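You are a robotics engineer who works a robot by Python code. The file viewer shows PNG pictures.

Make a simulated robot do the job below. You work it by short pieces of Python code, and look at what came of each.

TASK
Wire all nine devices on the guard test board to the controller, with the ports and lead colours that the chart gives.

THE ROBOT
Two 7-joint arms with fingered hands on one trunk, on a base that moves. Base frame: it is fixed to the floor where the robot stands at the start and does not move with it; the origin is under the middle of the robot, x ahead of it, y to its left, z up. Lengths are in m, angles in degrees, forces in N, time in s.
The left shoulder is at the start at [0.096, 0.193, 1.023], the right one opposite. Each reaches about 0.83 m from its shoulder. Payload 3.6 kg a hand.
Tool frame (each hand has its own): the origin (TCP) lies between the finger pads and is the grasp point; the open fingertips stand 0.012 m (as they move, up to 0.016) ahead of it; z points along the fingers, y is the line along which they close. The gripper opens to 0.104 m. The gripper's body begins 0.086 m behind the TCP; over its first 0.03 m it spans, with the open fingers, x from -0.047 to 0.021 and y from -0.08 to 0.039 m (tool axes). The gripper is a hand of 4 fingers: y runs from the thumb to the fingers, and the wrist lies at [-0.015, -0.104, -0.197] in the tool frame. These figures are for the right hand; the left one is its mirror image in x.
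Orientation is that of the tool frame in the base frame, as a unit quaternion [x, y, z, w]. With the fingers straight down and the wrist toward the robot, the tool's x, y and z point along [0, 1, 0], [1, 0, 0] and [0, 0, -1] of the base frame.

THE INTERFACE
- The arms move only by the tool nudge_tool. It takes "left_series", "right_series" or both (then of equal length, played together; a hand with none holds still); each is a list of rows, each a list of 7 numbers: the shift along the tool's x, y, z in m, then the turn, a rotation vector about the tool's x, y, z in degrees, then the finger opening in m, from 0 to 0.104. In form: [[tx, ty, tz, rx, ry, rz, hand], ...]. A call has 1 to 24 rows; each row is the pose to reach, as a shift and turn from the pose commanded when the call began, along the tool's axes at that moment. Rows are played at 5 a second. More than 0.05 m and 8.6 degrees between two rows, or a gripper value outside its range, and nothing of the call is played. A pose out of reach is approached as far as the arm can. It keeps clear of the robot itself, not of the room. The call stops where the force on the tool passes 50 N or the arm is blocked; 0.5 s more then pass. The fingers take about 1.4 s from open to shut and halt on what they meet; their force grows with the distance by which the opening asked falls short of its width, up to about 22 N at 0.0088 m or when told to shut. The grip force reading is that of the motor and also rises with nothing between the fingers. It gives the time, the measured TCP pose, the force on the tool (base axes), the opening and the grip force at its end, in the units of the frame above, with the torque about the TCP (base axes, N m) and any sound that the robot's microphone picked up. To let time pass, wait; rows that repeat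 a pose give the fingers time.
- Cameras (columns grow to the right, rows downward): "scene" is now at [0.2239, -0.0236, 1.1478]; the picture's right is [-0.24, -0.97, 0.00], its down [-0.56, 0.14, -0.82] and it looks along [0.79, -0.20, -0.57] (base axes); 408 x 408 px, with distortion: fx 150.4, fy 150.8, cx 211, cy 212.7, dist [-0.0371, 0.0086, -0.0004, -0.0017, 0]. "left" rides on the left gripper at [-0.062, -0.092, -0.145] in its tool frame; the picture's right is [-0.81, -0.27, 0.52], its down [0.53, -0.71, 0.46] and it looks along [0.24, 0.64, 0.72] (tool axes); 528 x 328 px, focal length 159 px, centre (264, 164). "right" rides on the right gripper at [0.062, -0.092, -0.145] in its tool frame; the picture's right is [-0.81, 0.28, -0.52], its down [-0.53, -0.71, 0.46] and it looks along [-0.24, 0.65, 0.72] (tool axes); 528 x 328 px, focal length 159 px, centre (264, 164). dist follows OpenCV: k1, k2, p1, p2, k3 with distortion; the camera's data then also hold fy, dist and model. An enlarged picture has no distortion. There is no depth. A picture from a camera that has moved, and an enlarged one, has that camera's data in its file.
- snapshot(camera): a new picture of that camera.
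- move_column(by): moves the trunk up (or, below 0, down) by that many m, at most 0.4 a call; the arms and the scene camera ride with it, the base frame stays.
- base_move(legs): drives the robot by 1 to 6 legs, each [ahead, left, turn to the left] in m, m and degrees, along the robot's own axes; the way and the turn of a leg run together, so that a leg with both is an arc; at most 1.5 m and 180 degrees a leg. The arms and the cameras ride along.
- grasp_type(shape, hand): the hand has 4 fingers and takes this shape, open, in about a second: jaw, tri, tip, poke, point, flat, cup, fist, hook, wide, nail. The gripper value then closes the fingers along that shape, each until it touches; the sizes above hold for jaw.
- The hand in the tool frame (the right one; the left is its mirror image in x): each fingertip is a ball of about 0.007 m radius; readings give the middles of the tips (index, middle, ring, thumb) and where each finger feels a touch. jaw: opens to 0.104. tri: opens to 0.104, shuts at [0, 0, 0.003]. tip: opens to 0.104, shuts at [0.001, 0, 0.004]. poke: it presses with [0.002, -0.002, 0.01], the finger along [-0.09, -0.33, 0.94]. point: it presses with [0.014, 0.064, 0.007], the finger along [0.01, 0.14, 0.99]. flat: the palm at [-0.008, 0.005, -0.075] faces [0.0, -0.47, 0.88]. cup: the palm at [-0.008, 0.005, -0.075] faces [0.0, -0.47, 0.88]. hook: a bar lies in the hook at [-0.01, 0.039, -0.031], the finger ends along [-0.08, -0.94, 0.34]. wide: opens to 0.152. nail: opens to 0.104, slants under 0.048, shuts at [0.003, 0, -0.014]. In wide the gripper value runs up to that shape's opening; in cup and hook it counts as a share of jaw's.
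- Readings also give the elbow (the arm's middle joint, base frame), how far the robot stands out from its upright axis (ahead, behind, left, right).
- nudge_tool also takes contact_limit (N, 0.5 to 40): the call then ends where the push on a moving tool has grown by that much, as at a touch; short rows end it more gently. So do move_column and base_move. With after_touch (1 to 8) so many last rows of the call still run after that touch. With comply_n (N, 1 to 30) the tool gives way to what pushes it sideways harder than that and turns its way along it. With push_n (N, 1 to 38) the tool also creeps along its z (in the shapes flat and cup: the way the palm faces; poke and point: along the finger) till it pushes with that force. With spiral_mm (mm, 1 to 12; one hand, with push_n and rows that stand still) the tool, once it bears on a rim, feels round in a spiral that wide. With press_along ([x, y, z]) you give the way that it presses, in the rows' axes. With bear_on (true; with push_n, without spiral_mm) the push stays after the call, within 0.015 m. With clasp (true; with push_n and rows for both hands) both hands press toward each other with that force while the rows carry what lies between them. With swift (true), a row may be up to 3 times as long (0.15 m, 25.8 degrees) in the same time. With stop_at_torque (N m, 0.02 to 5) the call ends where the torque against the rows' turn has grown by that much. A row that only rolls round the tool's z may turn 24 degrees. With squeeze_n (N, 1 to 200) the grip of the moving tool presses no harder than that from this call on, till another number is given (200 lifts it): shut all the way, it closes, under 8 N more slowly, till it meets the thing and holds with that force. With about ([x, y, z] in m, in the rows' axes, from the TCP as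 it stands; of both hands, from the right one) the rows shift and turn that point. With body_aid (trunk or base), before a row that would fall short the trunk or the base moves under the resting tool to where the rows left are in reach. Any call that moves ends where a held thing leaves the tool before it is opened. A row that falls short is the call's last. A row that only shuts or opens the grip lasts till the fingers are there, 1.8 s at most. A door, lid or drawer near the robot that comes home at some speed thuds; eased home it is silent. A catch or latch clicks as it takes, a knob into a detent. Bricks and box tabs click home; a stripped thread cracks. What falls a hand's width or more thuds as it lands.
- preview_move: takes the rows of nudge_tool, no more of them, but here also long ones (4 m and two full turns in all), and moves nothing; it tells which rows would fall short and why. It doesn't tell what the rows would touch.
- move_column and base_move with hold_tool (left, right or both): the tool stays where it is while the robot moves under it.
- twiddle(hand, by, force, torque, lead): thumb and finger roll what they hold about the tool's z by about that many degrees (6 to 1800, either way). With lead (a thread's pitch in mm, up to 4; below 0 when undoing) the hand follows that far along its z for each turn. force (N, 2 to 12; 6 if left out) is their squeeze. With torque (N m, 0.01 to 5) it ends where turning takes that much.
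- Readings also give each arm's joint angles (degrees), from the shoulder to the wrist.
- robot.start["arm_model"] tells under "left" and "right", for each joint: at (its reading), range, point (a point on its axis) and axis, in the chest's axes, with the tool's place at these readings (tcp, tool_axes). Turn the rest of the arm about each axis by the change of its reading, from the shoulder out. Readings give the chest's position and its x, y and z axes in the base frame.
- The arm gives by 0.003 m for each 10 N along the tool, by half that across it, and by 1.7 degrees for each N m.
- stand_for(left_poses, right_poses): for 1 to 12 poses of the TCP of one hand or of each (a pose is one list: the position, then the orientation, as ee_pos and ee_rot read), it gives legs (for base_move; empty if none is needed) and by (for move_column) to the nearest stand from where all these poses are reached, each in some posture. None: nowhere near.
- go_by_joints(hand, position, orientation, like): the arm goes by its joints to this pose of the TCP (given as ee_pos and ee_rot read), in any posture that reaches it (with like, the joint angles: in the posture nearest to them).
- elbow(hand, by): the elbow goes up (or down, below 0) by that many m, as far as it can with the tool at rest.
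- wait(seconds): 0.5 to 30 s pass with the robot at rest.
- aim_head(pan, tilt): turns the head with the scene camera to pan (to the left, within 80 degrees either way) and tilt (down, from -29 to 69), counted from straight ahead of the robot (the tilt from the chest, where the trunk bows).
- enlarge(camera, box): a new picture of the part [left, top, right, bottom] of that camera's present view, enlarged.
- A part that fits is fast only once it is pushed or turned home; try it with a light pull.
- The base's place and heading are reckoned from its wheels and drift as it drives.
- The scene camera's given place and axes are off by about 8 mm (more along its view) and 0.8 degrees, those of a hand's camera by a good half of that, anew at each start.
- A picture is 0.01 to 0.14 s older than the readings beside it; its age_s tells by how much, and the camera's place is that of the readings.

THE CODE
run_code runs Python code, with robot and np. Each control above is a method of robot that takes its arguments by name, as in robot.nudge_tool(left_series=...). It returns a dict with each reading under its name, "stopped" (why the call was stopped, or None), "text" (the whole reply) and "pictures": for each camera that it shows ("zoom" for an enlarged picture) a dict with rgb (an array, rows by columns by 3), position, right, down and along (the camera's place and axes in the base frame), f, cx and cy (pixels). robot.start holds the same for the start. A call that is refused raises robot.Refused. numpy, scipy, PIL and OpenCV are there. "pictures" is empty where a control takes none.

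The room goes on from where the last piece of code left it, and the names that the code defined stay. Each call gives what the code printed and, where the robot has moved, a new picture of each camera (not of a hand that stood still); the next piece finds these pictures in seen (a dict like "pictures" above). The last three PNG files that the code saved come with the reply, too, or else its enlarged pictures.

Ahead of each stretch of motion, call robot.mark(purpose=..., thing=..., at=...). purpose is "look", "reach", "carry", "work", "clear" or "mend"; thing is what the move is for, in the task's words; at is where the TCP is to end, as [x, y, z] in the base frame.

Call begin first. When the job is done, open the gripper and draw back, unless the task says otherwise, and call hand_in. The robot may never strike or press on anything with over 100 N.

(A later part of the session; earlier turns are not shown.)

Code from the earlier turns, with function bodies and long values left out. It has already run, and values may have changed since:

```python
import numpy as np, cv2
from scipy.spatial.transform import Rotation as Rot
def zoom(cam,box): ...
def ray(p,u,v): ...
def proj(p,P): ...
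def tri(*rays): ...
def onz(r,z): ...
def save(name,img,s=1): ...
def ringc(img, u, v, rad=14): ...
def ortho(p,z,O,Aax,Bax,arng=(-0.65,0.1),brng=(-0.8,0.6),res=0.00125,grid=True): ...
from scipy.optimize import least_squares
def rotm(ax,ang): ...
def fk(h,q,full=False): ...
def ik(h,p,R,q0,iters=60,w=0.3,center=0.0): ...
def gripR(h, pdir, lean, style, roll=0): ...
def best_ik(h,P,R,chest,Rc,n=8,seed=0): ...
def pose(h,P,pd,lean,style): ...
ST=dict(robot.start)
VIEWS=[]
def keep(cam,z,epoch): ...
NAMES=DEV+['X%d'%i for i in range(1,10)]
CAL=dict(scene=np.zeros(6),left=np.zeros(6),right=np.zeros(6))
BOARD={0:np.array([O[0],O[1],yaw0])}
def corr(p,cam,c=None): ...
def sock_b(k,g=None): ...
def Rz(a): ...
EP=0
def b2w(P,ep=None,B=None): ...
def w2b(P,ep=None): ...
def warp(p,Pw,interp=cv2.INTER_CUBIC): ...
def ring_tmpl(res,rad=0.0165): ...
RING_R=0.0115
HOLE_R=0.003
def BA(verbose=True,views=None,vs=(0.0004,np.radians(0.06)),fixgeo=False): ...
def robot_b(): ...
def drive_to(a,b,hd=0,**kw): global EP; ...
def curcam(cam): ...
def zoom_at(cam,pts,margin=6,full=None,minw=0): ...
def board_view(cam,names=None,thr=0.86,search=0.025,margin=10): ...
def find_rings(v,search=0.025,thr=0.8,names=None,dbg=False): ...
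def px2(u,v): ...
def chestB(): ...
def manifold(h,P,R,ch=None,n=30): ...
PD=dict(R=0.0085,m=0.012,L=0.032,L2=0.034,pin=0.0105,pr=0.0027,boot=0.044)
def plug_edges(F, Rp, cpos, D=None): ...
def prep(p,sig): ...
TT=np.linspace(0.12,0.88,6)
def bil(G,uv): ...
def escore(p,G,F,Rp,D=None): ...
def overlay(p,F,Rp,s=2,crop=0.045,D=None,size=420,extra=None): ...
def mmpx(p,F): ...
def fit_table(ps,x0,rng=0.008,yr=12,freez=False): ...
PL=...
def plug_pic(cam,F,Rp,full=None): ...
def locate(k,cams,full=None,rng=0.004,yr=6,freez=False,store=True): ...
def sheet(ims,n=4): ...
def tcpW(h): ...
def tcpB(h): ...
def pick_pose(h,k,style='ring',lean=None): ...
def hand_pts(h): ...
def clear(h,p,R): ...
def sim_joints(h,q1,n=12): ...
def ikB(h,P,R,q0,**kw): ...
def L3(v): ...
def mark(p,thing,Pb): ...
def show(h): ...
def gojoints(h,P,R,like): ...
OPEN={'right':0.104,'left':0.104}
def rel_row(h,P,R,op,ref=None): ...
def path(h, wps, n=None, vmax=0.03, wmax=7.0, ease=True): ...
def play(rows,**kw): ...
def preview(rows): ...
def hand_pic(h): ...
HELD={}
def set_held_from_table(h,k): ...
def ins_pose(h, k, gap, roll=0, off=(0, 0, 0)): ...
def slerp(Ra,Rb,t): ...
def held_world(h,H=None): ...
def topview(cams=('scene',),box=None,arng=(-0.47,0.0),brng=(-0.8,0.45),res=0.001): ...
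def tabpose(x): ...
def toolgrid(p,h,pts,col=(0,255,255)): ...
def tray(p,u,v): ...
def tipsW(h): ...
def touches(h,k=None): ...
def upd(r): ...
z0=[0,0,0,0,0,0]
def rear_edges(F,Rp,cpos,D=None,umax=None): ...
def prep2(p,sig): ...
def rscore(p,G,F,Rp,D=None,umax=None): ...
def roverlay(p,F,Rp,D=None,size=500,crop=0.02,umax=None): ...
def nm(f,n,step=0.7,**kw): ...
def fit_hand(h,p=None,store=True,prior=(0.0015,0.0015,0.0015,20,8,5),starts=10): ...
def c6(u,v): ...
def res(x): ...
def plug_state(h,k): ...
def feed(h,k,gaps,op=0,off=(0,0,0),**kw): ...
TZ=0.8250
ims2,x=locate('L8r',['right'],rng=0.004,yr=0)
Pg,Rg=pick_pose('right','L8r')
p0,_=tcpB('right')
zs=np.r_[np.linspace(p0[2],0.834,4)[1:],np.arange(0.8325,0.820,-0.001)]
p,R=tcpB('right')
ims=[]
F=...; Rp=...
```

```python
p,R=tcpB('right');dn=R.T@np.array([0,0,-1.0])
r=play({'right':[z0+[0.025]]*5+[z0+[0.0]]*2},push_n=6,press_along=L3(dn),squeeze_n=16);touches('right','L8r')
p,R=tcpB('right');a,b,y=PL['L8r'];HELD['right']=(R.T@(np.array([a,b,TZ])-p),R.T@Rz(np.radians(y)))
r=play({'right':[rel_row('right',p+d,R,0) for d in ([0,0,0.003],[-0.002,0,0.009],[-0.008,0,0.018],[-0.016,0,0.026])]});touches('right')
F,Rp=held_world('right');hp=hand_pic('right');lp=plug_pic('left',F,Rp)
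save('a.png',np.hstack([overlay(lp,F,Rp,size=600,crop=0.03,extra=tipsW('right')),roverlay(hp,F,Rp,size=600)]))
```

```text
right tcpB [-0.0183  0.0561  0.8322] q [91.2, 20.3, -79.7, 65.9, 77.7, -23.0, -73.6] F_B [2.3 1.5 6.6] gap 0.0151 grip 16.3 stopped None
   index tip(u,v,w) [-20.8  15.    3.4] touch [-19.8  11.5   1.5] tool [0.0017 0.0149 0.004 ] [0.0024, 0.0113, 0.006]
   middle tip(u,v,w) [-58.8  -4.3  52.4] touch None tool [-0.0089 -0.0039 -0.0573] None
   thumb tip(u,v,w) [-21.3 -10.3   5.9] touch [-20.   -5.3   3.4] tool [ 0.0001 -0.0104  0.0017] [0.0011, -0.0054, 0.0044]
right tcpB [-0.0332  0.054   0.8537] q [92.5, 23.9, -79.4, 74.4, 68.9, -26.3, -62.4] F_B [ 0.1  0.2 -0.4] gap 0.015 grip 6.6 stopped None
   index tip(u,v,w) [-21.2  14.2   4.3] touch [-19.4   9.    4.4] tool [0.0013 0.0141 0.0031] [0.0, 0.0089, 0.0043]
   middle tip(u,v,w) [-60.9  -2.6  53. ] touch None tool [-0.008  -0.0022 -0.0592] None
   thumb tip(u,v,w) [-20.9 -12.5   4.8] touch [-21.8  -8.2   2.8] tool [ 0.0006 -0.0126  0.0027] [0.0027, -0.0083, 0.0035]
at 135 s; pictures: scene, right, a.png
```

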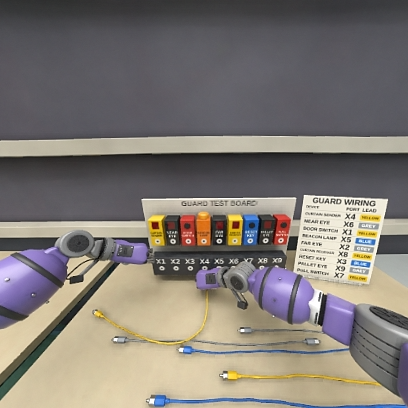

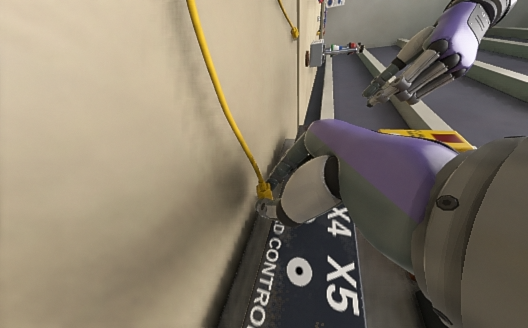

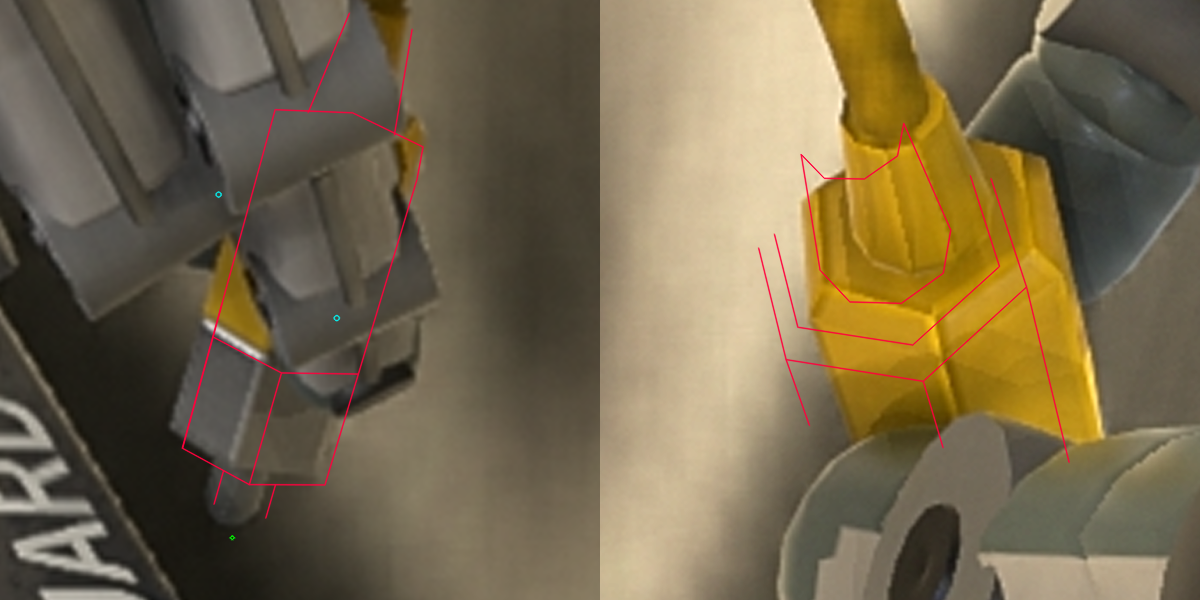

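```python
def front_edges(F,Rp,cpos):
    D=PD;c=Rp.T@(cpos-F);R=D['R'];U=np.array([1.,0,0])
    an=np.radians(30+60*np.arange(6));V=np.stack([np.zeros(6),R*np.cos(an),R*np.sin(an)],1)
    nf=np.radians(60+60*np.arange(6));N=np.stack([np.zeros(6),np.cos(nf),np.sin(nf)],1);vis=(N@c)>R*0.866;S=[];W=[]
    for i in range(6):
        j=(i+1)%6;a,b=vis[i-1],vis[i]
        if a or b: S.append((V[i],V[i]-U*0.009));W.append(1 if a!=b else 0.6)
        if vis[i]: S.append((V[i],V[j]));W.append(1)
        if vis[i] and N[i][2]>0.3: S.append((V[i]-U*D['m'],V[j]-U*D['m']));W.append(1)
    s=np.cross(U,c);s/=np.linalg.norm(s);t=np.cross(c/np.linalg.norm(c),s);t*=np.sign(t[0]);pr=D['pr'];uc=D['pin']-pr
    for sg in(-1,1): S.append((U*0.004+sg*s*pr,U*uc+sg*s*pr));W.append(0.8)
    th=np.radians(np.linspace(-90,90,4));Pq=U*uc+pr*(np.cos(th)[:,None]*t+np.sin(th)[:,None]*s);S+=list(zip(Pq[:-1],Pq[1:]));W+=[0.5]*3
    return F+np.array(S)@Rp.T,np.array(W,float)
def sscore(p,G,S,W,k=6):
    uv=proj(p,S.reshape(-1,3)).reshape(-1,2,2)
    d=uv[:,1]-uv[:,0];n=np.stack([-d[:,1],d[:,0]],1)/(np.linalg.norm(d,axis=1)[:,None]+1e-9)
    g=bil(G,uv[:,:1]+TT[None,:,None]*d[:,None])
    e=np.linalg.norm((g[...,:3]*n[:,None,:1]+g[...,3:]*n[:,None,1:]).mean(1),axis=1)
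    return (W*e/(e+k)).sum()/18
def draw(p,S,C,size=500,crop=0.022,gain=1.5,extra=None):
    c=proj(p,C)[0];k=crop*p['f']/((C-p['position'])@p['along']);s=size/(2*k)
    M=np.array([[s,0,size/2-s*c[0]],[0,s,size/2-s*c[1]]]);im=cv2.warpAffine(p['rgb'],M,(size,size),flags=cv2.INTER_CUBIC)
    im=(255*np.clip(im/255.*gain,0,1)**0.85).astype(np.uint8)
    for SS,col in [(S,(255,0,60))]+([(extra,(0,255,255))] if extra is not None else []):
        uv=proj(p,SS.reshape(-1,3)).reshape(-1,2,2)*s+M[:,2]
        for a,b in uv: cv2.line(im,tuple(np.int32(a*16)),tuple(np.int32(b*16)),col,1,cv2.LINE_AA,4)
    return im
def ring_segs(k):
    th=np.radians(np.arange(0,361,20));out=[]
    for rr in (RING_R,HOLE_R):
        Pq=b2w(sock_b(k)+rr*np.stack([0*th,np.cos(th),np.sin(th)],1));out+=list(zip(Pq[:-1],Pq[1:]))
    return np.array(out)
def fit2(h,own,oth=None,starts=8,prior=(0.002,0.002,0.002,15,6,4),store=True,k=None):
    P,R=tcpW(h);F0,Rp0=HELD[h];G0=F0-Rp0[:,0]*0.022;pr=np.array(prior)
    def pose(x):
        Rp=Rp0@Rot.from_rotvec(np.radians([0,x[4],x[5]])).as_matrix()@rotm([1,0,0],np.radians(x[3]));return G0+Rp0@x[:3]+Rp[:,0]*0.022,Rp
    def parts(x,G):
        F,Rp=pose(x);Fw,Rw=P+R@F,R@Rp
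        return sscore(own,G[0],*rear_edges(Fw,Rw,own['position'])),(0 if oth is None else sscore(oth,G[1],*front_edges(Fw,Rw,oth['position']),k=3))
    cost=lambda x,G:-sum(parts(x,G))+0.004*np.sum((x/pr)**2)
    Fw=P+R@F0;st=np.array([1e-3,1e-3,1e-3,5,3,3]);rs=np.random.RandomState(0);out=[]
    Gs=[[prep2(q,max(0.8,s*mmpx(q,Fw))) for q in (own,oth) if q is not None] for s in (0.9,0.45,0.22)]
    # coarse shift search, then local fits
    g=np.arange(-0.004,0.0041,0.001);c=sorted([(cost(np.r_[i,j,l,0,0,0],Gs[0]),i,j,l) for i in g[::2] for j in g for l in g])
    for n in range(starts):
        x=np.r_[c[n*2][1:],0,0,0]+(0 if n==0 else np.r_[0,0,0,rs.randn(3)*pr[3:]*0.6])
        for G in Gs: o=nm(lambda t:cost(x+t*st,G),6,0.6,maxfev=300);x=x+o.x*st
        out.append((o.fun,x))
    out.sort(key=lambda t:t[0])
    for c,x in out[:2]:
        F,Rp=pose(x);print('   fit',np.round(parts(x,Gs[-1]),2),'shift',np.round(x[:3]*1e3,1),'roll,pitch,yaw',np.round(x[3:],1),'pin tip moves',np.round(Rp0.T@(F+Rp[:,0]*0.01-F0-Rp0[:,0]*0.01)*1e3,1))
    F,Rp=pose(out[0][1]);Fw,Rw=P+R@F,R@Rp
    if store: HELD[h]=(F,Rp)
    ims=[draw(own,rear_edges(Fw,Rw,own['position'])[0],Fw-Rw[:,0]*0.028)]
    if oth is not None: ims.append(draw(oth,front_edges(Fw,Rw,oth['position'])[0],Fw+Rw[:,0]*0.005,crop=0.028,extra=None if k is None else ring_segs(k)))
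    return np.hstack(ims)
im=fit2('right',hp,lp);touches('right');print(HELD['right'][0]);save('a.png',im)
```

```text
fit [0.59 0.37] shift [-2.4  1.5  2.3] roll,pitch,yaw [12.3  0.3  0.8] pin tip moves [-2.4  1.9  2.1]
   fit [0.59 0.37] shift [-2.4  1.5  2.3] roll,pitch,yaw [12.3  0.3  0.8] pin tip moves [-2.4  1.9  2.1]
   index tip(u,v,w) [-18.7  12.9  -0.7] touch [-16.9   7.8   0.5] tool [0.0013 0.0141 0.0031] [0.0, 0.0089, 0.0043]
   middle tip(u,v,w) [-58.8   7.3  50.2] touch None tool [-0.008  -0.0022 -0.0592] None
   thumb tip(u,v,w) [-18.7 -13.1   5.5] touch [-19.5  -9.3   2.6] tool [ 0.0006 -0.0126  0.0027] [0.0027, -0.0083, 0.0035]
[-0.0099  0.0015  0.0183]
at 135 s; pictures: a.png
```

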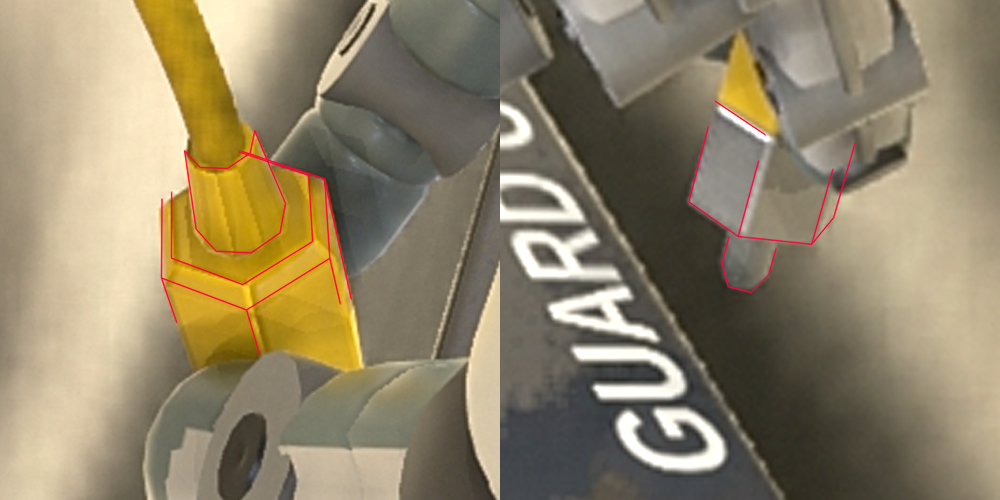

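```python
def local_cam(cam,names,full=None,thr=0.9,sig=(0.001,np.radians(0.15)),add=True):
    # this camera's pose refined by the rings that it sees now
    z=zoom_at(cam,b2w([sock_b(k) for k in names]),margin=22,full=full)
    if z is None: return CAL[cam].copy(),0
    v=dict(cam=cam,p=z,epoch=EP,st=dict(ST));find_rings(v,search=0.006,thr=thr,names=names);ks=list(v['rings'])
    if not ks: print('  ',cam,'no rings');return CAL[cam].copy(),0
    if add: VIEWS.append(v)
    Pw=b2w([sock_b(k) for k in ks]);uv=np.array([v['rings'][k][0] for k in ks]);s=np.r_[[sig[0]]*3,[sig[1]]*3]
    o=least_squares(lambda d:np.r_[((proj(corr(z,cam,CAL[cam]+d*s),Pw)-uv)/0.3).ravel(),d],np.zeros(6))
    print('  ',cam,{k:np.round(v['rings'][k][2][1:]*1e3,1).tolist() for k in ks},'-> d',np.round(o.x[:3]*sig[0]*1e3,1),np.round(np.degrees(o.x[3:]*sig[1]),2),'res %.2f'%(0.3*np.abs(o.fun[:-6]).max()))
    return CAL[cam]+o.x*s,len(ks)
def near_names(k,n=3):
    i=NAMES.index(k);row=NAMES[:9] if i<9 else NAMES[9:];j=i%9
    return [row[m] for m in range(max(0,j-n),min(9,j+n+1))]
OTHER={'left':'right','right':'left'}
def measure(h,k,use_other=True,starts=4,prior=(0.0015,0.0015,0.0015,10,4,3)):
    # returns overlay; BIAS[h] is what must be added to the TCP reading to agree with the rings
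    F,Rp=held_world(h);ps=[]
    for cam in [h]+([OTHER[h]] if use_other else []):
        full=curcam(cam);c,n=local_cam(cam,near_names(k),full)
        z=zoom(cam,[212,168,312,230] if h=='right' else [216,168,316,230]) if cam==h else zoom_at(cam,[F+Rp[:,0]*0.012,F-Rp[:,0]*0.02,b2w(sock_b(k))],margin=10,full=full)
        ps.append(None if z is None else corr(z,cam,c))
    im=fit2(h,ps[0],ps[1] if use_other else None,starts=starts,prior=prior,k=k);plug_state(h,k)
    return im
p0,R0=tcpB('right');P1,R1=ins_pose('right','X4',0.021)
mark('carry','yellow lead to port X4',ins_pose('right','X4',0)[0])
r=play({'right':path('right',[(P1+[-0.006,0,-0.008],R1,0),(P1,R1,0)],vmax=0.012)});plug_state('right','X4')
save('a.png',measure('right','X4'));touches('right')
```

```text
right tcpB [-0.0436  0.058   0.8979] q [92.3, 24.9, -74.2, 84.1, 50.2, -35.6, -42.0] F_B [0.2 0.2 0. ] gap 0.0134 grip 7.0 stopped None
   face gap 23.4 mm pin tip off (b,z) [-0.8 -0.9] axis (b,z) deg [-0.1 -0.3]
   right {'X1': [-1.6, -0.4]} -> d [ 0.3 -0.5 -0.2] [ 0.06  0.05 -0.  ] res 0.05
   left {'X1': [-0.4, -1.2], 'X2': [-0.4, -1.1], 'X3': [-0.5, -1.0], 'X4': [-0.6, -0.9]} -> d [-0.6  0.3 -0.1] [-0.   -0.03  0.07] res 0.09
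   fit [0.63 0.33] shift [ 1.6  0.7 -0.8] roll,pitch,yaw [-3.8 -1.7  2.5] pin tip moves [1.5 2.1 0.2]
   fit [0.63 0.31] shift [ 2.2  0.9 -0.9] roll,pitch,yaw [-3.5 -2.1  1.8] pin tip moves [2.2 1.9 0.3]
   face gap 21.9 mm pin tip off (b,z) [ 1.2 -0.3] axis (b,z) deg [2.  1.9]
   index tip(u,v,w) [-18.   11.6   1.6] touch [-19.1   7.9   0.9] tool [-0.0004  0.0136  0.0038] [0.0011, 0.01, 0.004]
   middle tip(u,v,w) [-58.5   4.8  52.5] touch None tool [-0.008  -0.0022 -0.0592] None
   thumb tip(u,v,w) [-19.6 -14.1   5. ] touch [-20.7  -9.3   3.2] tool [ 0.     -0.0124  0.0037] [0.0017, -0.0074, 0.0035]
at 136 s; pictures: scene, right, a.png
```

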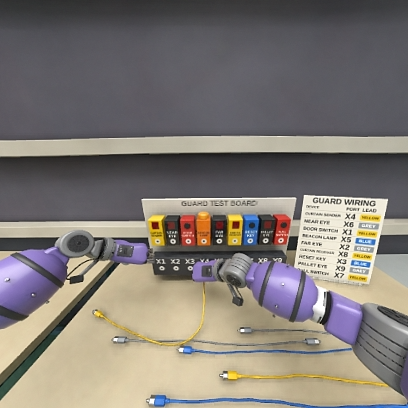

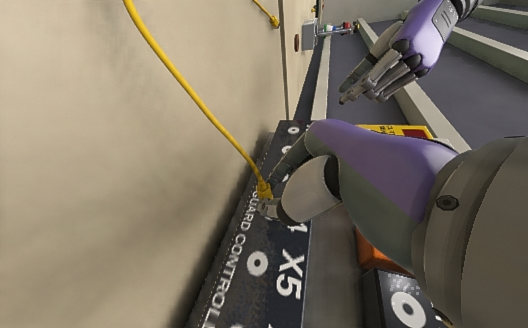

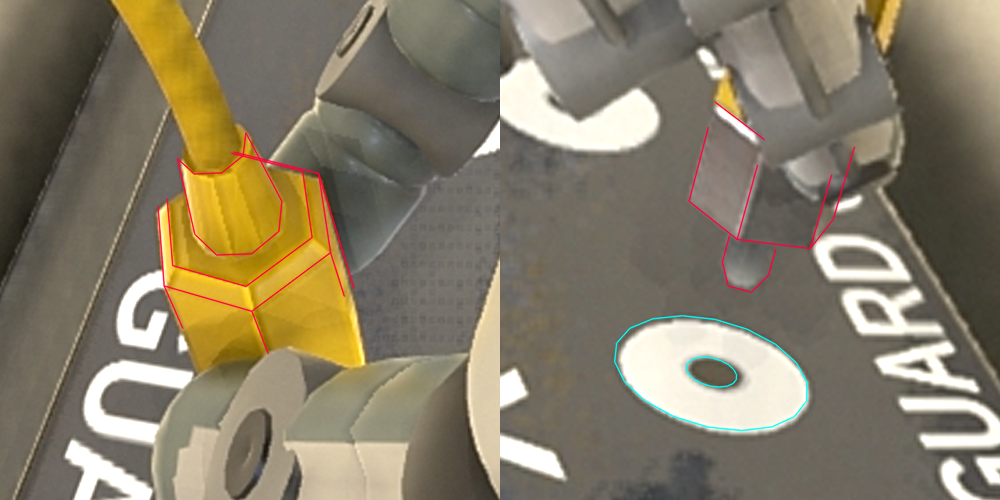

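```python
mark('work','yellow lead into port X4',ins_pose('right','X4',0)[0])
r=feed('right','X4',[0.019,0.016,0.0135,0.012]);touches('right')
save('a.png',measure('right','X4'))
```

```text
right tcpB [-0.0334  0.0588  0.8997] q [93.4, 22.9, -73.8, 80.8, 51.3, -37.1, -41.4] F_B [ 0.   0.4 -0.2] gap 0.0133 grip 7.1 stopped None
   face gap 11.7 mm pin tip off (b,z) [0.8 0.6] axis (b,z) deg [-0.2  0.2]
   index tip(u,v,w) [-18.   11.6   1.6] touch [-19.3   8.3   0.6] tool [-0.0004  0.0136  0.0038] [0.0014, 0.0104, 0.004]
   middle tip(u,v,w) [-58.5   4.8  52.5] touch None tool [-0.008  -0.0022 -0.0592] None
   thumb tip(u,v,w) [-19.6 -14.1   5. ] touch [-20.   -9.3   1.5] tool [ 0.     -0.0124  0.0037] [0.0025, -0.0072, 0.0052]
   right {'X1': [-1.3, -0.1], 'X2': [-1.0, 0.0]} -> d [ 0.1 -0.4 -0.1] [0.05 0.02 0.  ] res 0.05
   left {'X1': [-0.4, -1.3], 'X2': [-0.4, -1.2], 'X3': [-0.5, -1.1], 'X4': [-0.4, -0.9]} -> d [-0.7  0.4 -0.1] [ 0.01 -0.04  0.08] res 0.09
   fit [0.61 0.35] shift [ 0.8 -0.2 -0.2] roll,pitch,yaw [ 0.8 -0.4 -1. ] pin tip moves [ 0.8 -0.8 -0. ]
   fit [0.61 0.35] shift [ 0.8 -0.2 -0.2] roll,pitch,yaw [ 0.7 -0.4 -0.9] pin tip moves [ 0.8 -0.7 -0. ]
   face gap 10.9 mm pin tip off (b,z) [0.1 0.5] axis (b,z) deg [-1.3  0.5]
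at 138 s; pictures: scene, right, a.png
```

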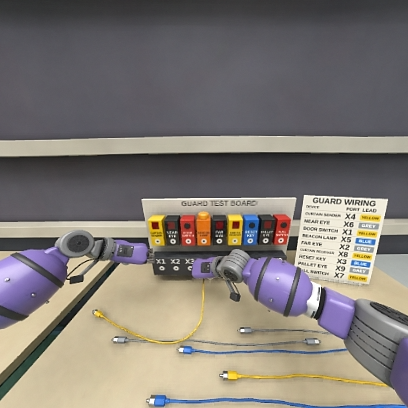

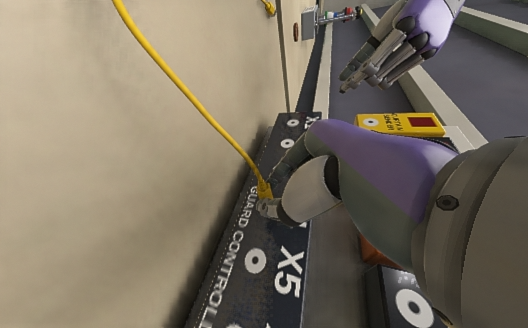

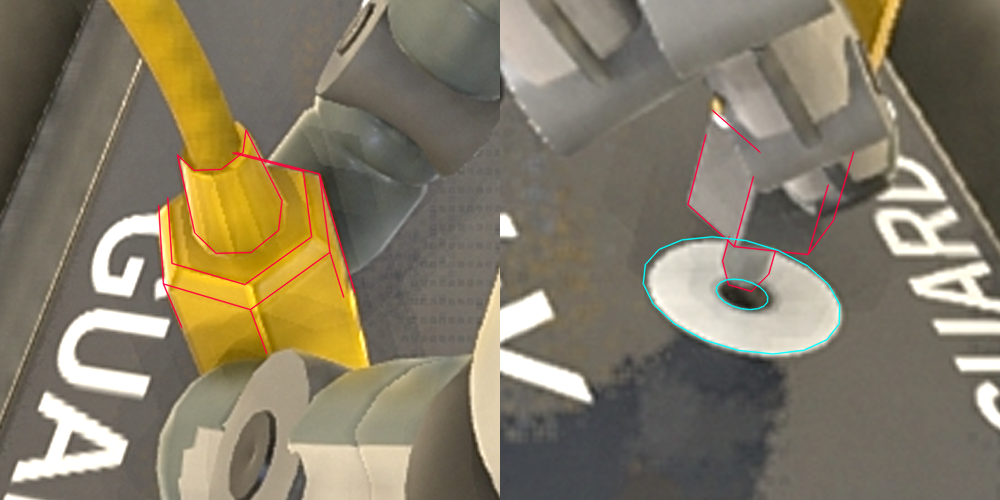

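```python
def step(h,d,n=2,hold=2,op=0,**kw):
    p,R=tcpB(h);d=R.T@np.array(d,float)
    rows=[[float(v) for v in d*(i+1)/n]+[0,0,0,op] for i in range(n)];rows+=[rows[-1]]*hold
    return play({h:rows},**kw)
def peek(h,k,size=330):
    F,Rp=held_world(h);own=hand_pic(h);ims=[draw(own,rear_edges(F,Rp,own['position'])[0],F-Rp[:,0]*0.028,size=size)]
    z=zoom_at(OTHER[h],[b2w(sock_b(k)+[-0.01,0,0])],margin=10)
    if z is not None:
        z=corr(z,OTHER[h]);ims.append(draw(z,ring_segs(k)[:1],b2w(sock_b(k)+[-0.008,0,0]),crop=0.025,size=size))
    return np.vstack(ims)
ims=[]
for i in range(3):
    r=step('right',[0.0015,0,-0.0003 if i==0 else 0],contact_limit=3);plug_state('right','X4');ims.append(peek('right','X4'))
    f=(Rz(BOARD[EP][2]).T@np.array(ST['right_contact_force']))[0]
    if r['stopped'] or f<-1.5: break
touches('right');save('a.png',np.hstack(ims))
```

```text
right tcpB [-0.0308  0.0613  0.8994] q [93.5, 22.7, -73.8, 80.2, 51.7, -36.9, -41.8] F_B [-0.2  0.  -0.9] gap 0.0134 grip 7.5 stopped None
   face gap 8.3 mm pin tip off (b,z) [2.6 0.2] axis (b,z) deg [-1.3  0.5]
right tcpB [-0.0315  0.0599  0.8994] q [93.6, 22.5, -73.8, 79.9, 51.9, -36.9, -42.1] F_B [-1.6  0.6 -0.5] gap 0.0134 grip 7.1 stopped None
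   face gap 9.0 mm pin tip off (b,z) [1.2 0.2] axis (b,z) deg [-1.3  0.5]
   index tip(u,v,w) [-19.   11.9   1.6] touch [-20.5   8.1   1.6] tool [-0.0004  0.0136  0.0038] [0.001, 0.0098, 0.0033]
   middle tip(u,v,w) [-59.1   5.   52.9] touch None tool [-0.008  -0.0022 -0.0592] None
   thumb tip(u,v,w) [-21.2 -13.2   6.8] touch [-20.5  -8.1   3.1] tool [-0.0003 -0.012   0.0019] [0.0014, -0.0064, 0.0043]
at 140 s; pictures: scene, a.png
```

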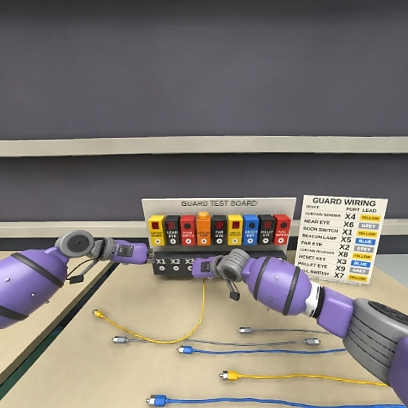

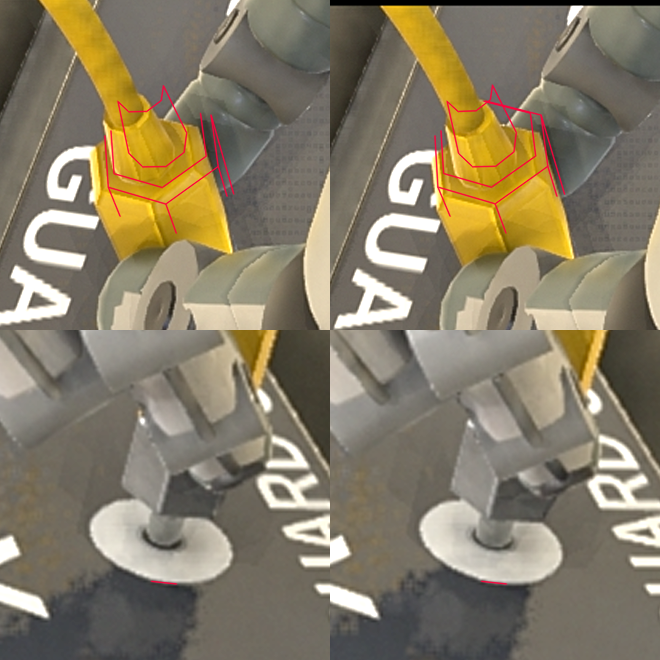

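```python
def mount(cam):
    T=[];Q=[]
    for v in VIEWS:
        if v['cam']!=cam: continue
        p=np.array(v['st'][cam+'_ee_pos']);R=Rot.from_quat(v['st'][cam+'_ee_rot']).as_matrix()
        T.append(R.T@(v['p']['position']-p));Q.append(R.T@np.stack([v['p'][k] for k in('right','down','along')],1))
    print(cam,np.mean(T,0),'sd',np.std(T,0),'rot sd',np.degrees(np.std((Rot.from_matrix(Q)*Rot.from_matrix(Q).mean().inv()).as_rotvec(),0)))
    return np.mean(T,0),Rot.from_matrix(Q).mean().as_matrix()
MOUNT={h:mount(h) for h in('left','right')}
def hand_pic(h):
    z=dict(zoom(h,[212,168,312,230] if h=='right' else [216,168,316,230]));p,R=tcpW(h);t,Q=MOUNT[h]
    z['position']=p+R@t;z['right'],z['down'],z['along']=(R@Q).T
    return corr(z,h)
ims=[peek('right','X4')]
for i in range(3):
    r=step('right',[0.0015,0,0],contact_limit=3);plug_state('right','X4');ims.append(peek('right','X4'))
    f=(Rz(BOARD[EP][2]).T@np.array(ST['right_contact_force']))[0]
    if r['stopped'] or f<-2.5: break
touches('right');save('a.png',np.hstack(ims))
```

```text
left [-0.0625 -0.0918 -0.1445] sd [0.0009 0.001  0.0008] rot sd [0.0373 0.0312 0.0513]
right [ 0.0614 -0.0914 -0.1448] sd [0.0005 0.0006 0.0012] rot sd [0.067  0.0721 0.0912]
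right tcpB [-0.0279  0.0588  0.9005] q [93.8, 22.3, -73.8, 79.3, 52.3, -36.7, -42.5] F_B [-2.4 -0.9  0.8] gap 0.014 grip 8.6 stopped None
   face gap 5.4 mm pin tip off (b,z) [0.  1.3] axis (b,z) deg [-1.3  0.4]
right tcpB [-0.0278  0.0592  0.9002] q [93.8, 22.3, -73.9, 79.2, 52.4, -36.7, -42.6] F_B [-0.3  0.1  0.7] gap 0.0 grip 15.5 stopped stopped in row 1 (right hand): the held thing left the tool; the commanded pose is now the measured one
   face gap 5.3 mm pin tip off (b,z) [0.5 1. ] axis (b,z) deg [-1.1  0.6]
   index tip(u,v,w) [-20.4   3.5   1.1] touch None tool [0.0017 0.0054 0.0043] None
   middle tip(u,v,w) [-52.5   2.3  46.6] touch None tool [-0.0079 -0.0037 -0.0498] None
   thumb tip(u,v,w) [-20.1  -4.2   4.6] touch None tool [-0.0003 -0.0028  0.003 ] None
at 142 s; pictures: scene, right, a.png
```

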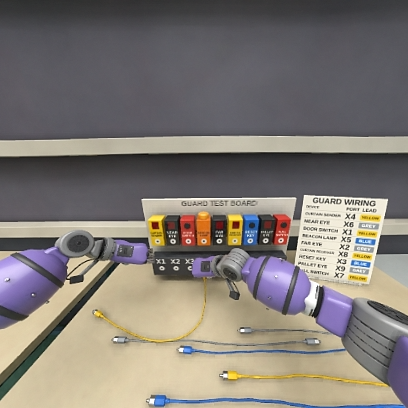

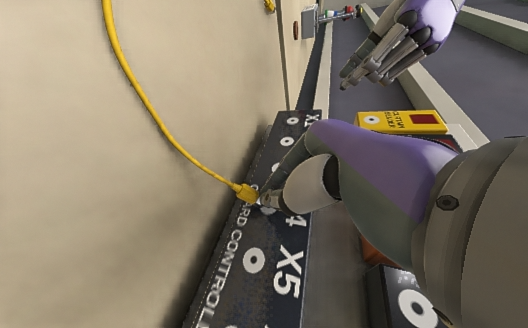

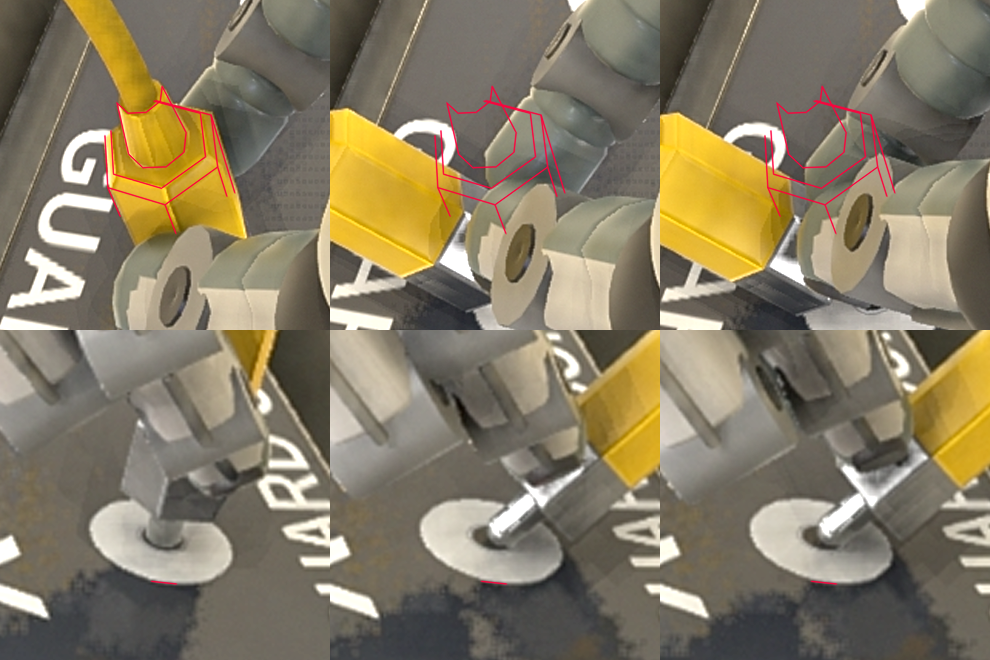

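```python
fl=curcam('left');fr=curcam('right')
zl=corr(zoom_at('left',[b2w(sock_b('X4')+[-0.02,0,-0.015])],margin=10,full=fl),'left')
zr=corr(zoom('right',[205,165,300,225]),'right')
save('a.png',zl['rgb'],2);save('b.png',zr['rgb'],2)
r=upd(robot.wait(seconds=0.5));show('right');print(ST.get('right_touch'),ST['right_fingertips'])
```

```text
right tcpB [-0.0277  0.0591  0.9002] q [93.8, 22.3, -73.9, 79.2, 52.4, -36.7, -42.6] F_B [-0.4 -0.4 -0.1] gap 0.0 grip 16.2 stopped None
None [[0.0022, 0.0043, 0.0044], [-0.0088, -0.0033, -0.0553], [-0.0251, -0.0056, -0.0637], [-0.0003, -0.0028, 0.003]]
at 143 s; pictures: scene, a.png, b.png
```

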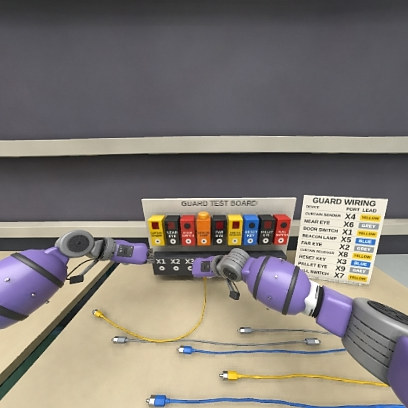

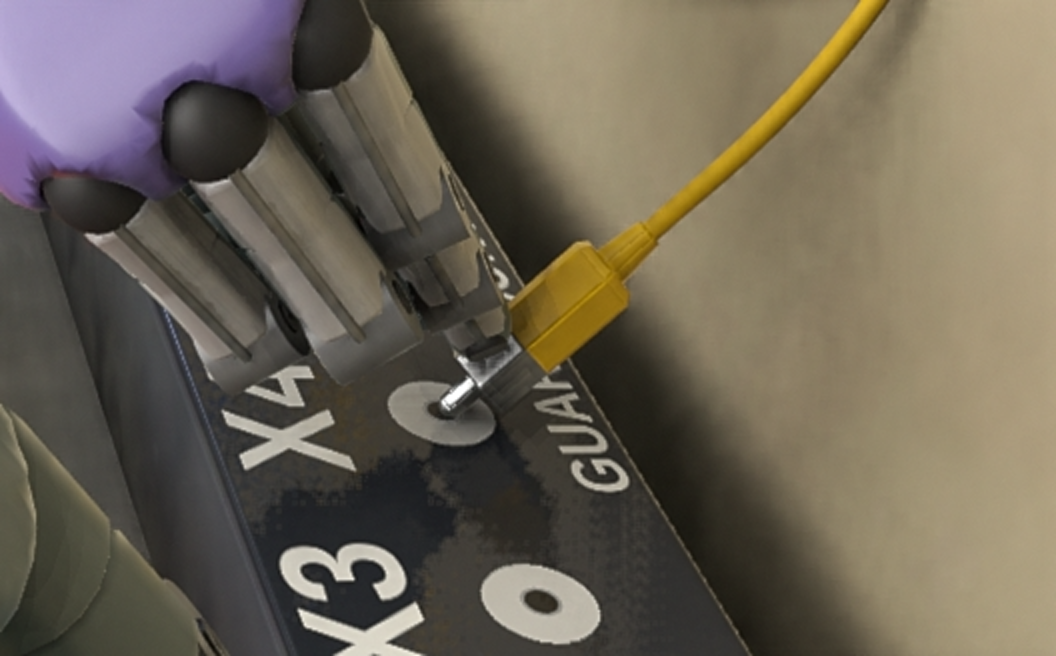

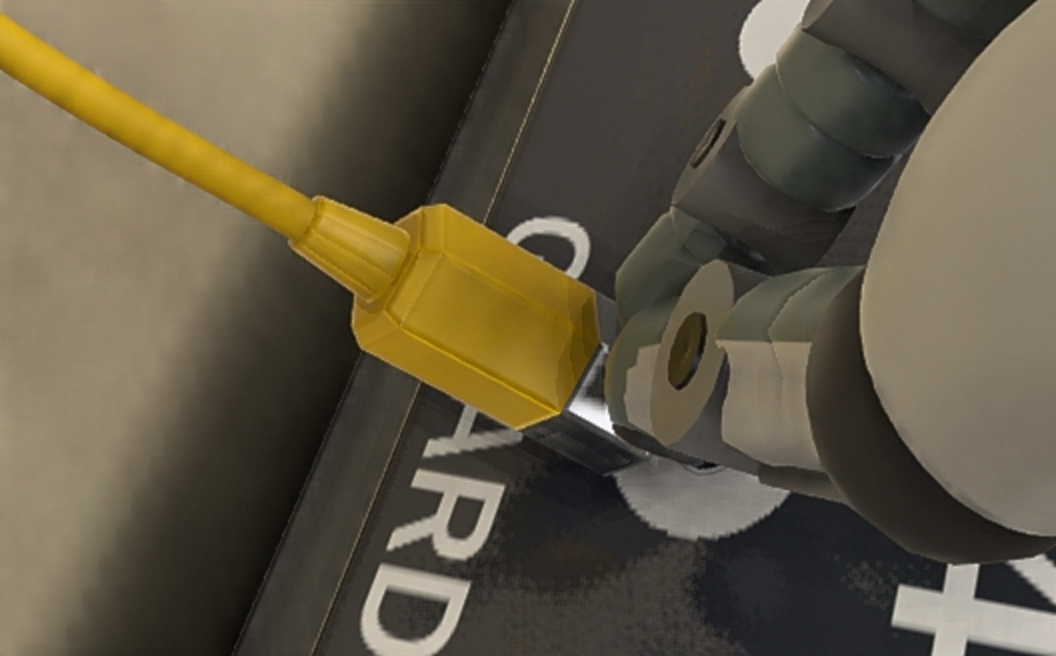

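```python
cR,_=local_cam('right',['X1','X2','X5','X6'],fr,thr=0.88);cL,_=local_cam('left',['X1','X2','X3'],fl)
zl=corr(zoom_at('left',[b2w(sock_b('X4')+[-0.02,0,-0.015])],margin=10,full=fl),'left',cL);zr=corr(zoom('right',[205,165,300,225]),'right',cR)
def free_pose(x): return b2w(x[:3]),Rz(BOARD[EP][2]+np.radians(x[3]))@rotm([0,1,0],-np.radians(x[4]))@rotm([1,0,0],np.radians(x[5]))
def fit_free(ps,x0,sd=(0.002,0.002,0.002,5,5,15),starts=12):
    F=free_pose(x0)[0];Gs=[[prep2(q,max(0.8,s*mmpx(q,F))) for q in ps] for s in (1.2,0.6,0.3)];st=np.array([1e-3]*3+[3,3,5]);rs=np.random.RandomState(0);out=[]
    def sc(x,G):
        F,Rp=free_pose(x);return sum(sscore(q,g,*plug_edges(F,Rp,q['position'])) for q,g in zip(ps,G))
    for n in range(starts):
        x=np.array(x0,float)+(rs.randn(6)*np.array(sd) if n else 0)
        for G in Gs: o=nm(lambda t:-sc(x+t*st,G),6,0.7,maxfev=300);x=x+o.x*st
        out.append((o.fun,x))
    out.sort(key=lambda t:t[0]);print([(round(-c,2),x) for c,x in out[:3]]);return out[0][1]
Pb,e=tri(ray(zr,*px2(300,222)),ray(zl,*px2(648,236)));Pb=w2b(Pb);tip=w2b(tri(ray(zl,*px2(445,410)),(b2w(sock_b('X4')),Rz(BOARD[EP][2])[:,0]))[0]);print(Pb,e,tip,np.linalg.norm(tip-Pb))
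u=(tip-Pb)/np.linalg.norm(tip-Pb);x0=np.r_[Pb+u*0.0437,np.degrees(np.arctan2(u[1],u[0])),np.degrees(np.arcsin(u[2])),0];print(x0)
xf=fit_free([zr,zl],x0);F,Rp=free_pose(xf);print('tip',w2b(F+Rp[:,0]*0.01)-sock_b('X4'))
save('a.png',np.hstack([overlay(q,F,Rp,size=600,crop=0.035) for q in (zr,zl)]))
```

```text
right {'X1': [-1.0, 0.4], 'X2': [-0.8, 0.5]} -> d [-0.2 -0.3 -0. ] [ 0.04 -0.02 -0.01] res 0.03
   left {'X1': [-0.2, -1.4], 'X2': [-0.2, -1.3], 'X3': [-0.1, -1.2]} -> d [-0.8  0.3 -0.3] [ 0.02 -0.06  0.06] res 0.09
[-0.0393  0.0578  0.8585] [3.687048435638762e-05, 3.6870484356502325e-05] [-0.0005  0.0602  0.8933] 0.05218583897172163
[-0.0068  0.0598  0.8877  3.6056 41.8463  0.    ]
[(np.float64(0.92), array([-0.007 ,  0.0599,  0.8877,  4.0823, 41.0028, -7.4505])), (np.float64(0.92), array([-0.007 ,  0.0599,  0.8877,  4.0135, 41.0723, -7.3407])), (np.float64(0.92), array([-0.0076,  0.0594,  0.8882,  2.8854, 42.4953, -9.0831]))]
tip [0.0005 0.0004 0.0006]
at 143 s; pictures: a.png
```

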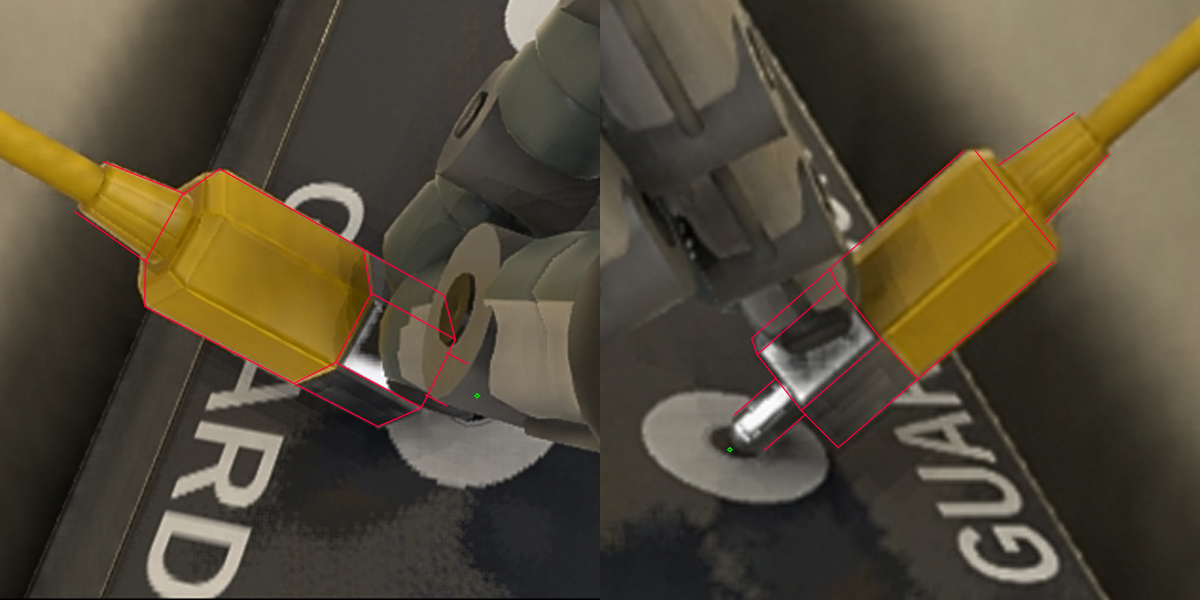

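```python
Fb=xf[:3];Rb=Rz(np.radians(xf[3]))@rotm([0,1,0],-np.radians(xf[4]));ub=Rb[:,0]
p0,R0=tcpB('right')
# the camera's own reading of the hand, tied to the rings
zc=corr(zoom('right',[205,165,300,225]),'right',cR);Rc_=np.stack([zc[k] for k in('right','down','along')],1)
hp=hand_pic('right');print('tcp reading vs rings',w2b(zc['position'])-w2b(hp['position']))
bias=w2b(zc['position'])-w2b(hp['position'])
G=Fb-ub*0.010-Rb[:,2]*0.0005
Pg=G-R0@np.array([0.0005,0,0.0032])-bias;print(p0,Pg)
mark('mend','front of the propped yellow plug',Pg)
rows=[rel_row('right',p0+[-0.001,0,0.001],R0,0.018),rel_row('right',p0+[-0.001,0,0.001],R0,0.03),rel_row('right',p0+[-0.001,0,0.001],R0,0.03)]+[rel_row('right',p0+(Pg-p0)*t,R0,0.03) for t in (0.2,0.5,0.8,1,1)]
r=play({'right':rows},contact_limit=4)
p,R=tcpB('right');HELD['right']=(R.T@(Fb-p-bias),R.T@Rb);touches('right')
F,Rp=free_pose(xf)
save('a.png',np.hstack([overlay(q,F,Rp,size=600,crop=0.035,extra=tipsW('right')[[0,2]]) for q in (hand_pic('right'),corr(zoom_at('left',[b2w(sock_b('X4')+[-0.02,0,-0.015])],margin=10,full=fl),'left',cL))]))
```

```text
tcp reading vs rings [ 0.0007 -0.     -0.0013]
[-0.0277  0.0591  0.9002] [-0.0169  0.0595  0.8846]
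right tcpB [-0.0163  0.0604  0.884 ] q [93.4, 20.2, -74.6, 73.8, 55.0, -33.7, -46.5] F_B [0.  0.1 0.4] gap 0.0295 grip 0.2 stopped None
   index tip(u,v,w) [-7.6 23.  -3.3] touch None tool [0.0002 0.0223 0.0034] None
   middle tip(u,v,w) [-6.2  1.4 49. ] touch None tool [-0.0077 -0.0031 -0.0465] None
   thumb tip(u,v,w) [-11.4 -22.    0.9] touch None tool [-0.0002 -0.023   0.0029] None
at 145 s; pictures: scene, right, a.png
```

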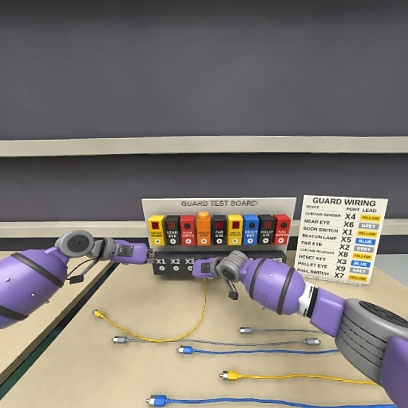

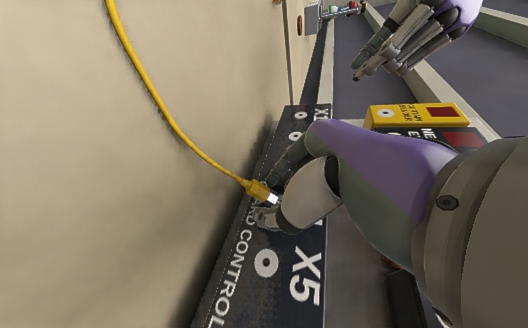

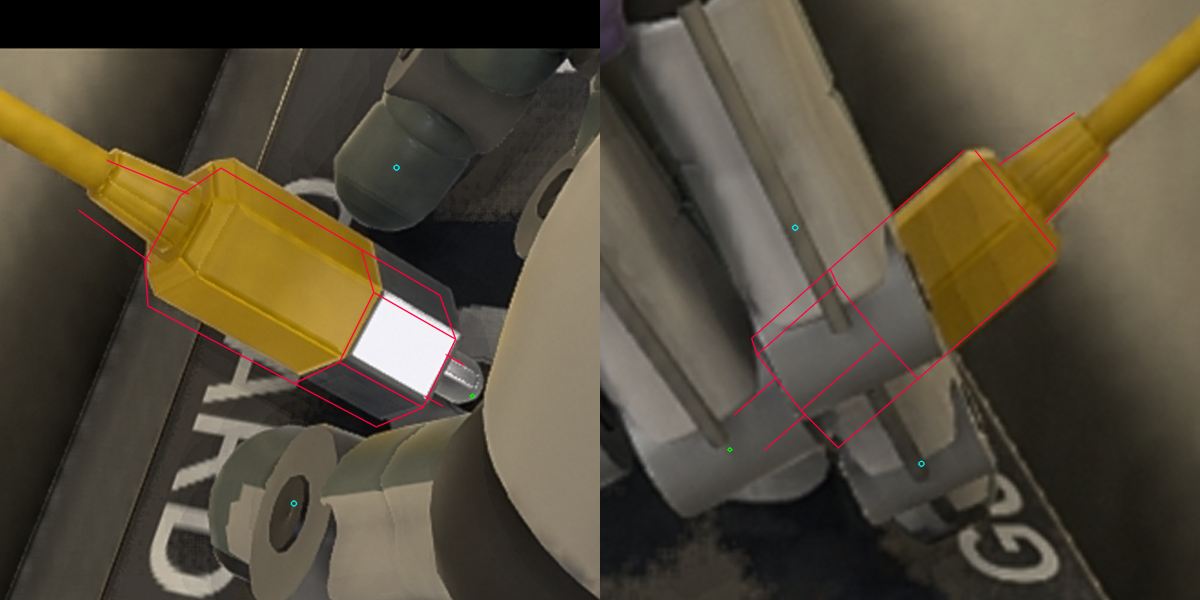

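```python
r=play({'right':[z0+[0.0],z0+[0.0]]},squeeze_n=16);touches('right')
r=upd(robot.grasp_type(shape='tri',hand='left'));OPEN['left']=0.104
def chuckR(h,pdir=(1,0,0),roll=35): return gripR(h,pdir,90,'ring',-roll if h=='right' else roll)
def align(Rh,Rp,d=(1,0,0)):
    u=Rh@Rp[:,0];ax=np.cross(u,d);s=np.linalg.norm(ax)
    return Rot.from_rotvec(ax/max(s,1e-9)*np.arctan2(s,u@np.array(d))).as_matrix()@Rh
p0,R0=tcpB('right');F,Rp=HELD['right'];R1=align(R0,Rp);HF=np.array([-0.085,0.075,0.925]);P1=HF-R1@F
CU=0.026;CT={'left':np.array([0,0.0015,0.0035]),'right':np.array([0,0.0015,0.0035])}
RLc=chuckR('left');PLc=HF-[CU,0,0]-RLc@CT['left'];upL=RLc@np.array([1.,0,0]);print(upL)
PLpre=PLc+upL*0.03+[-0.035,0,0]
n=14
rows={'right':path('right',[(p0+[-0.02,0,0.008],slerp(R0,R1,0.15),0),(P1,R1,0)],n=n),
      'left':path('left',[(PLpre+[-0.01,0.09,0.03],slerp(tcpB('left')[1],RLc,0.7),0.05),(PLpre,RLc,0.034)],n=n)}
print(preview(rows));print(ikB('left',PLc,RLc,ST['left_joint angles']),ikB('right',P1,R1,ST['right_joint angles']))
```

```text
right tcpB [-0.0162  0.0605  0.8845] q [93.4, 20.3, -74.6, 73.8, 54.9, -33.8, -46.5] F_B [-0.4  0.1  0. ] gap 0.0066 grip 0.0 stopped None
   index tip(u,v,w) [-9.1  9.  -2. ] touch None tool [0.0004 0.0082 0.0032] None
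   middle tip(u,v,w) [-5.3  0.8 50.2] touch None tool [-0.0087 -0.0038 -0.0476] None
   thumb tip(u,v,w) [-10.5  -6.7   0.4] touch None tool [ 0.0002 -0.0077  0.0021] None
[ 0.     -0.5736  0.8192]
every row is in reach
left fingertips at the last pose, as now bent (base frame): [[1.024, 0.14, 0.911], [1.018, 0.128, 0.924], [0.984, 0.194, 0.975], [1.059, 0.222, 0.984]]
right fingertips at the last pose, as now bent (base frame): [[1.093, 0.176, 0.922], [1.097, 0.169, 0.982], [1.11, 0.16, 0.992], [1.094, 0.166, 0.924]]
(array([ 60.5974,  35.5895, -52.967 , 115.2488,   8.9868, -42.807 , -78.4292]), np.float64(6.888465132850129e-09), np.float64(8.476389180978133e-07)) (array([105.3623,  12.4662, -72.1773,  60.4146,  90.5735, -67.6614, -43.907 ]), np.float64(1.2221075674795227e-07), np.float64(1.9807082357344863e-05))
at 149 s; pictures: scene, right, left
```

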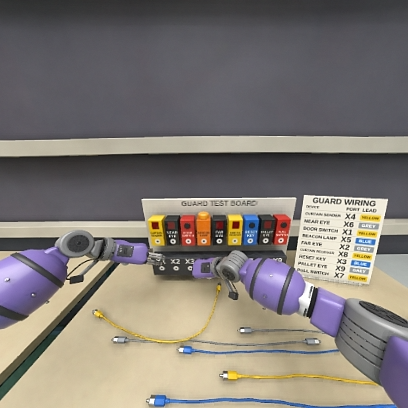

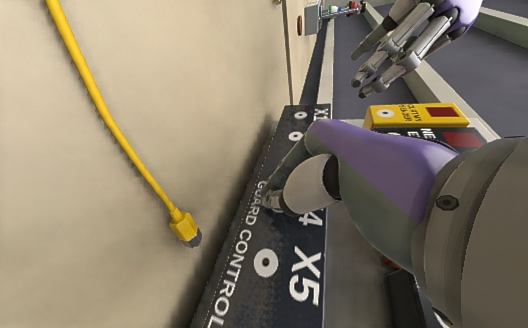

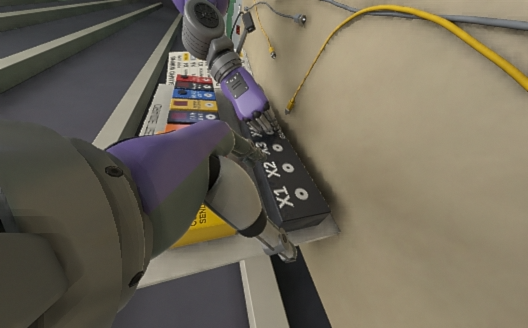

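```python
def guess(cam,full,front,rear):
    c=corr(full,cam);A=w2b(onz(ray(c,*front),TZ));B=w2b(onz(ray(c,*rear),TZ));return [A[0],A[1],np.degrees(np.arctan2(*(A-B)[1::-1]))]
fr=curcam('right');PL['L8r']=guess('right',fr,(193,241),(174,214));print(PL['L8r'])
ims,x=locate('L8r',['right','left','scene'],rng=0.006,freez=True)
save('a.png',np.hstack(ims),1.5)
save('c.png',topview(('scene',),box=[80,230,280,408],brng=(-0.3,0.55),res=0.0008))
```

```text
[np.float64(-0.02021257132515371), np.float64(-0.0037836018612939257), np.float64(-13.453846781808938)]
L8r [ -0.0191  -0.0023 -12.8845   0.8249] score 0.53 moved [1.1 1.5]
at 157 s; pictures: a.png, c.png
```

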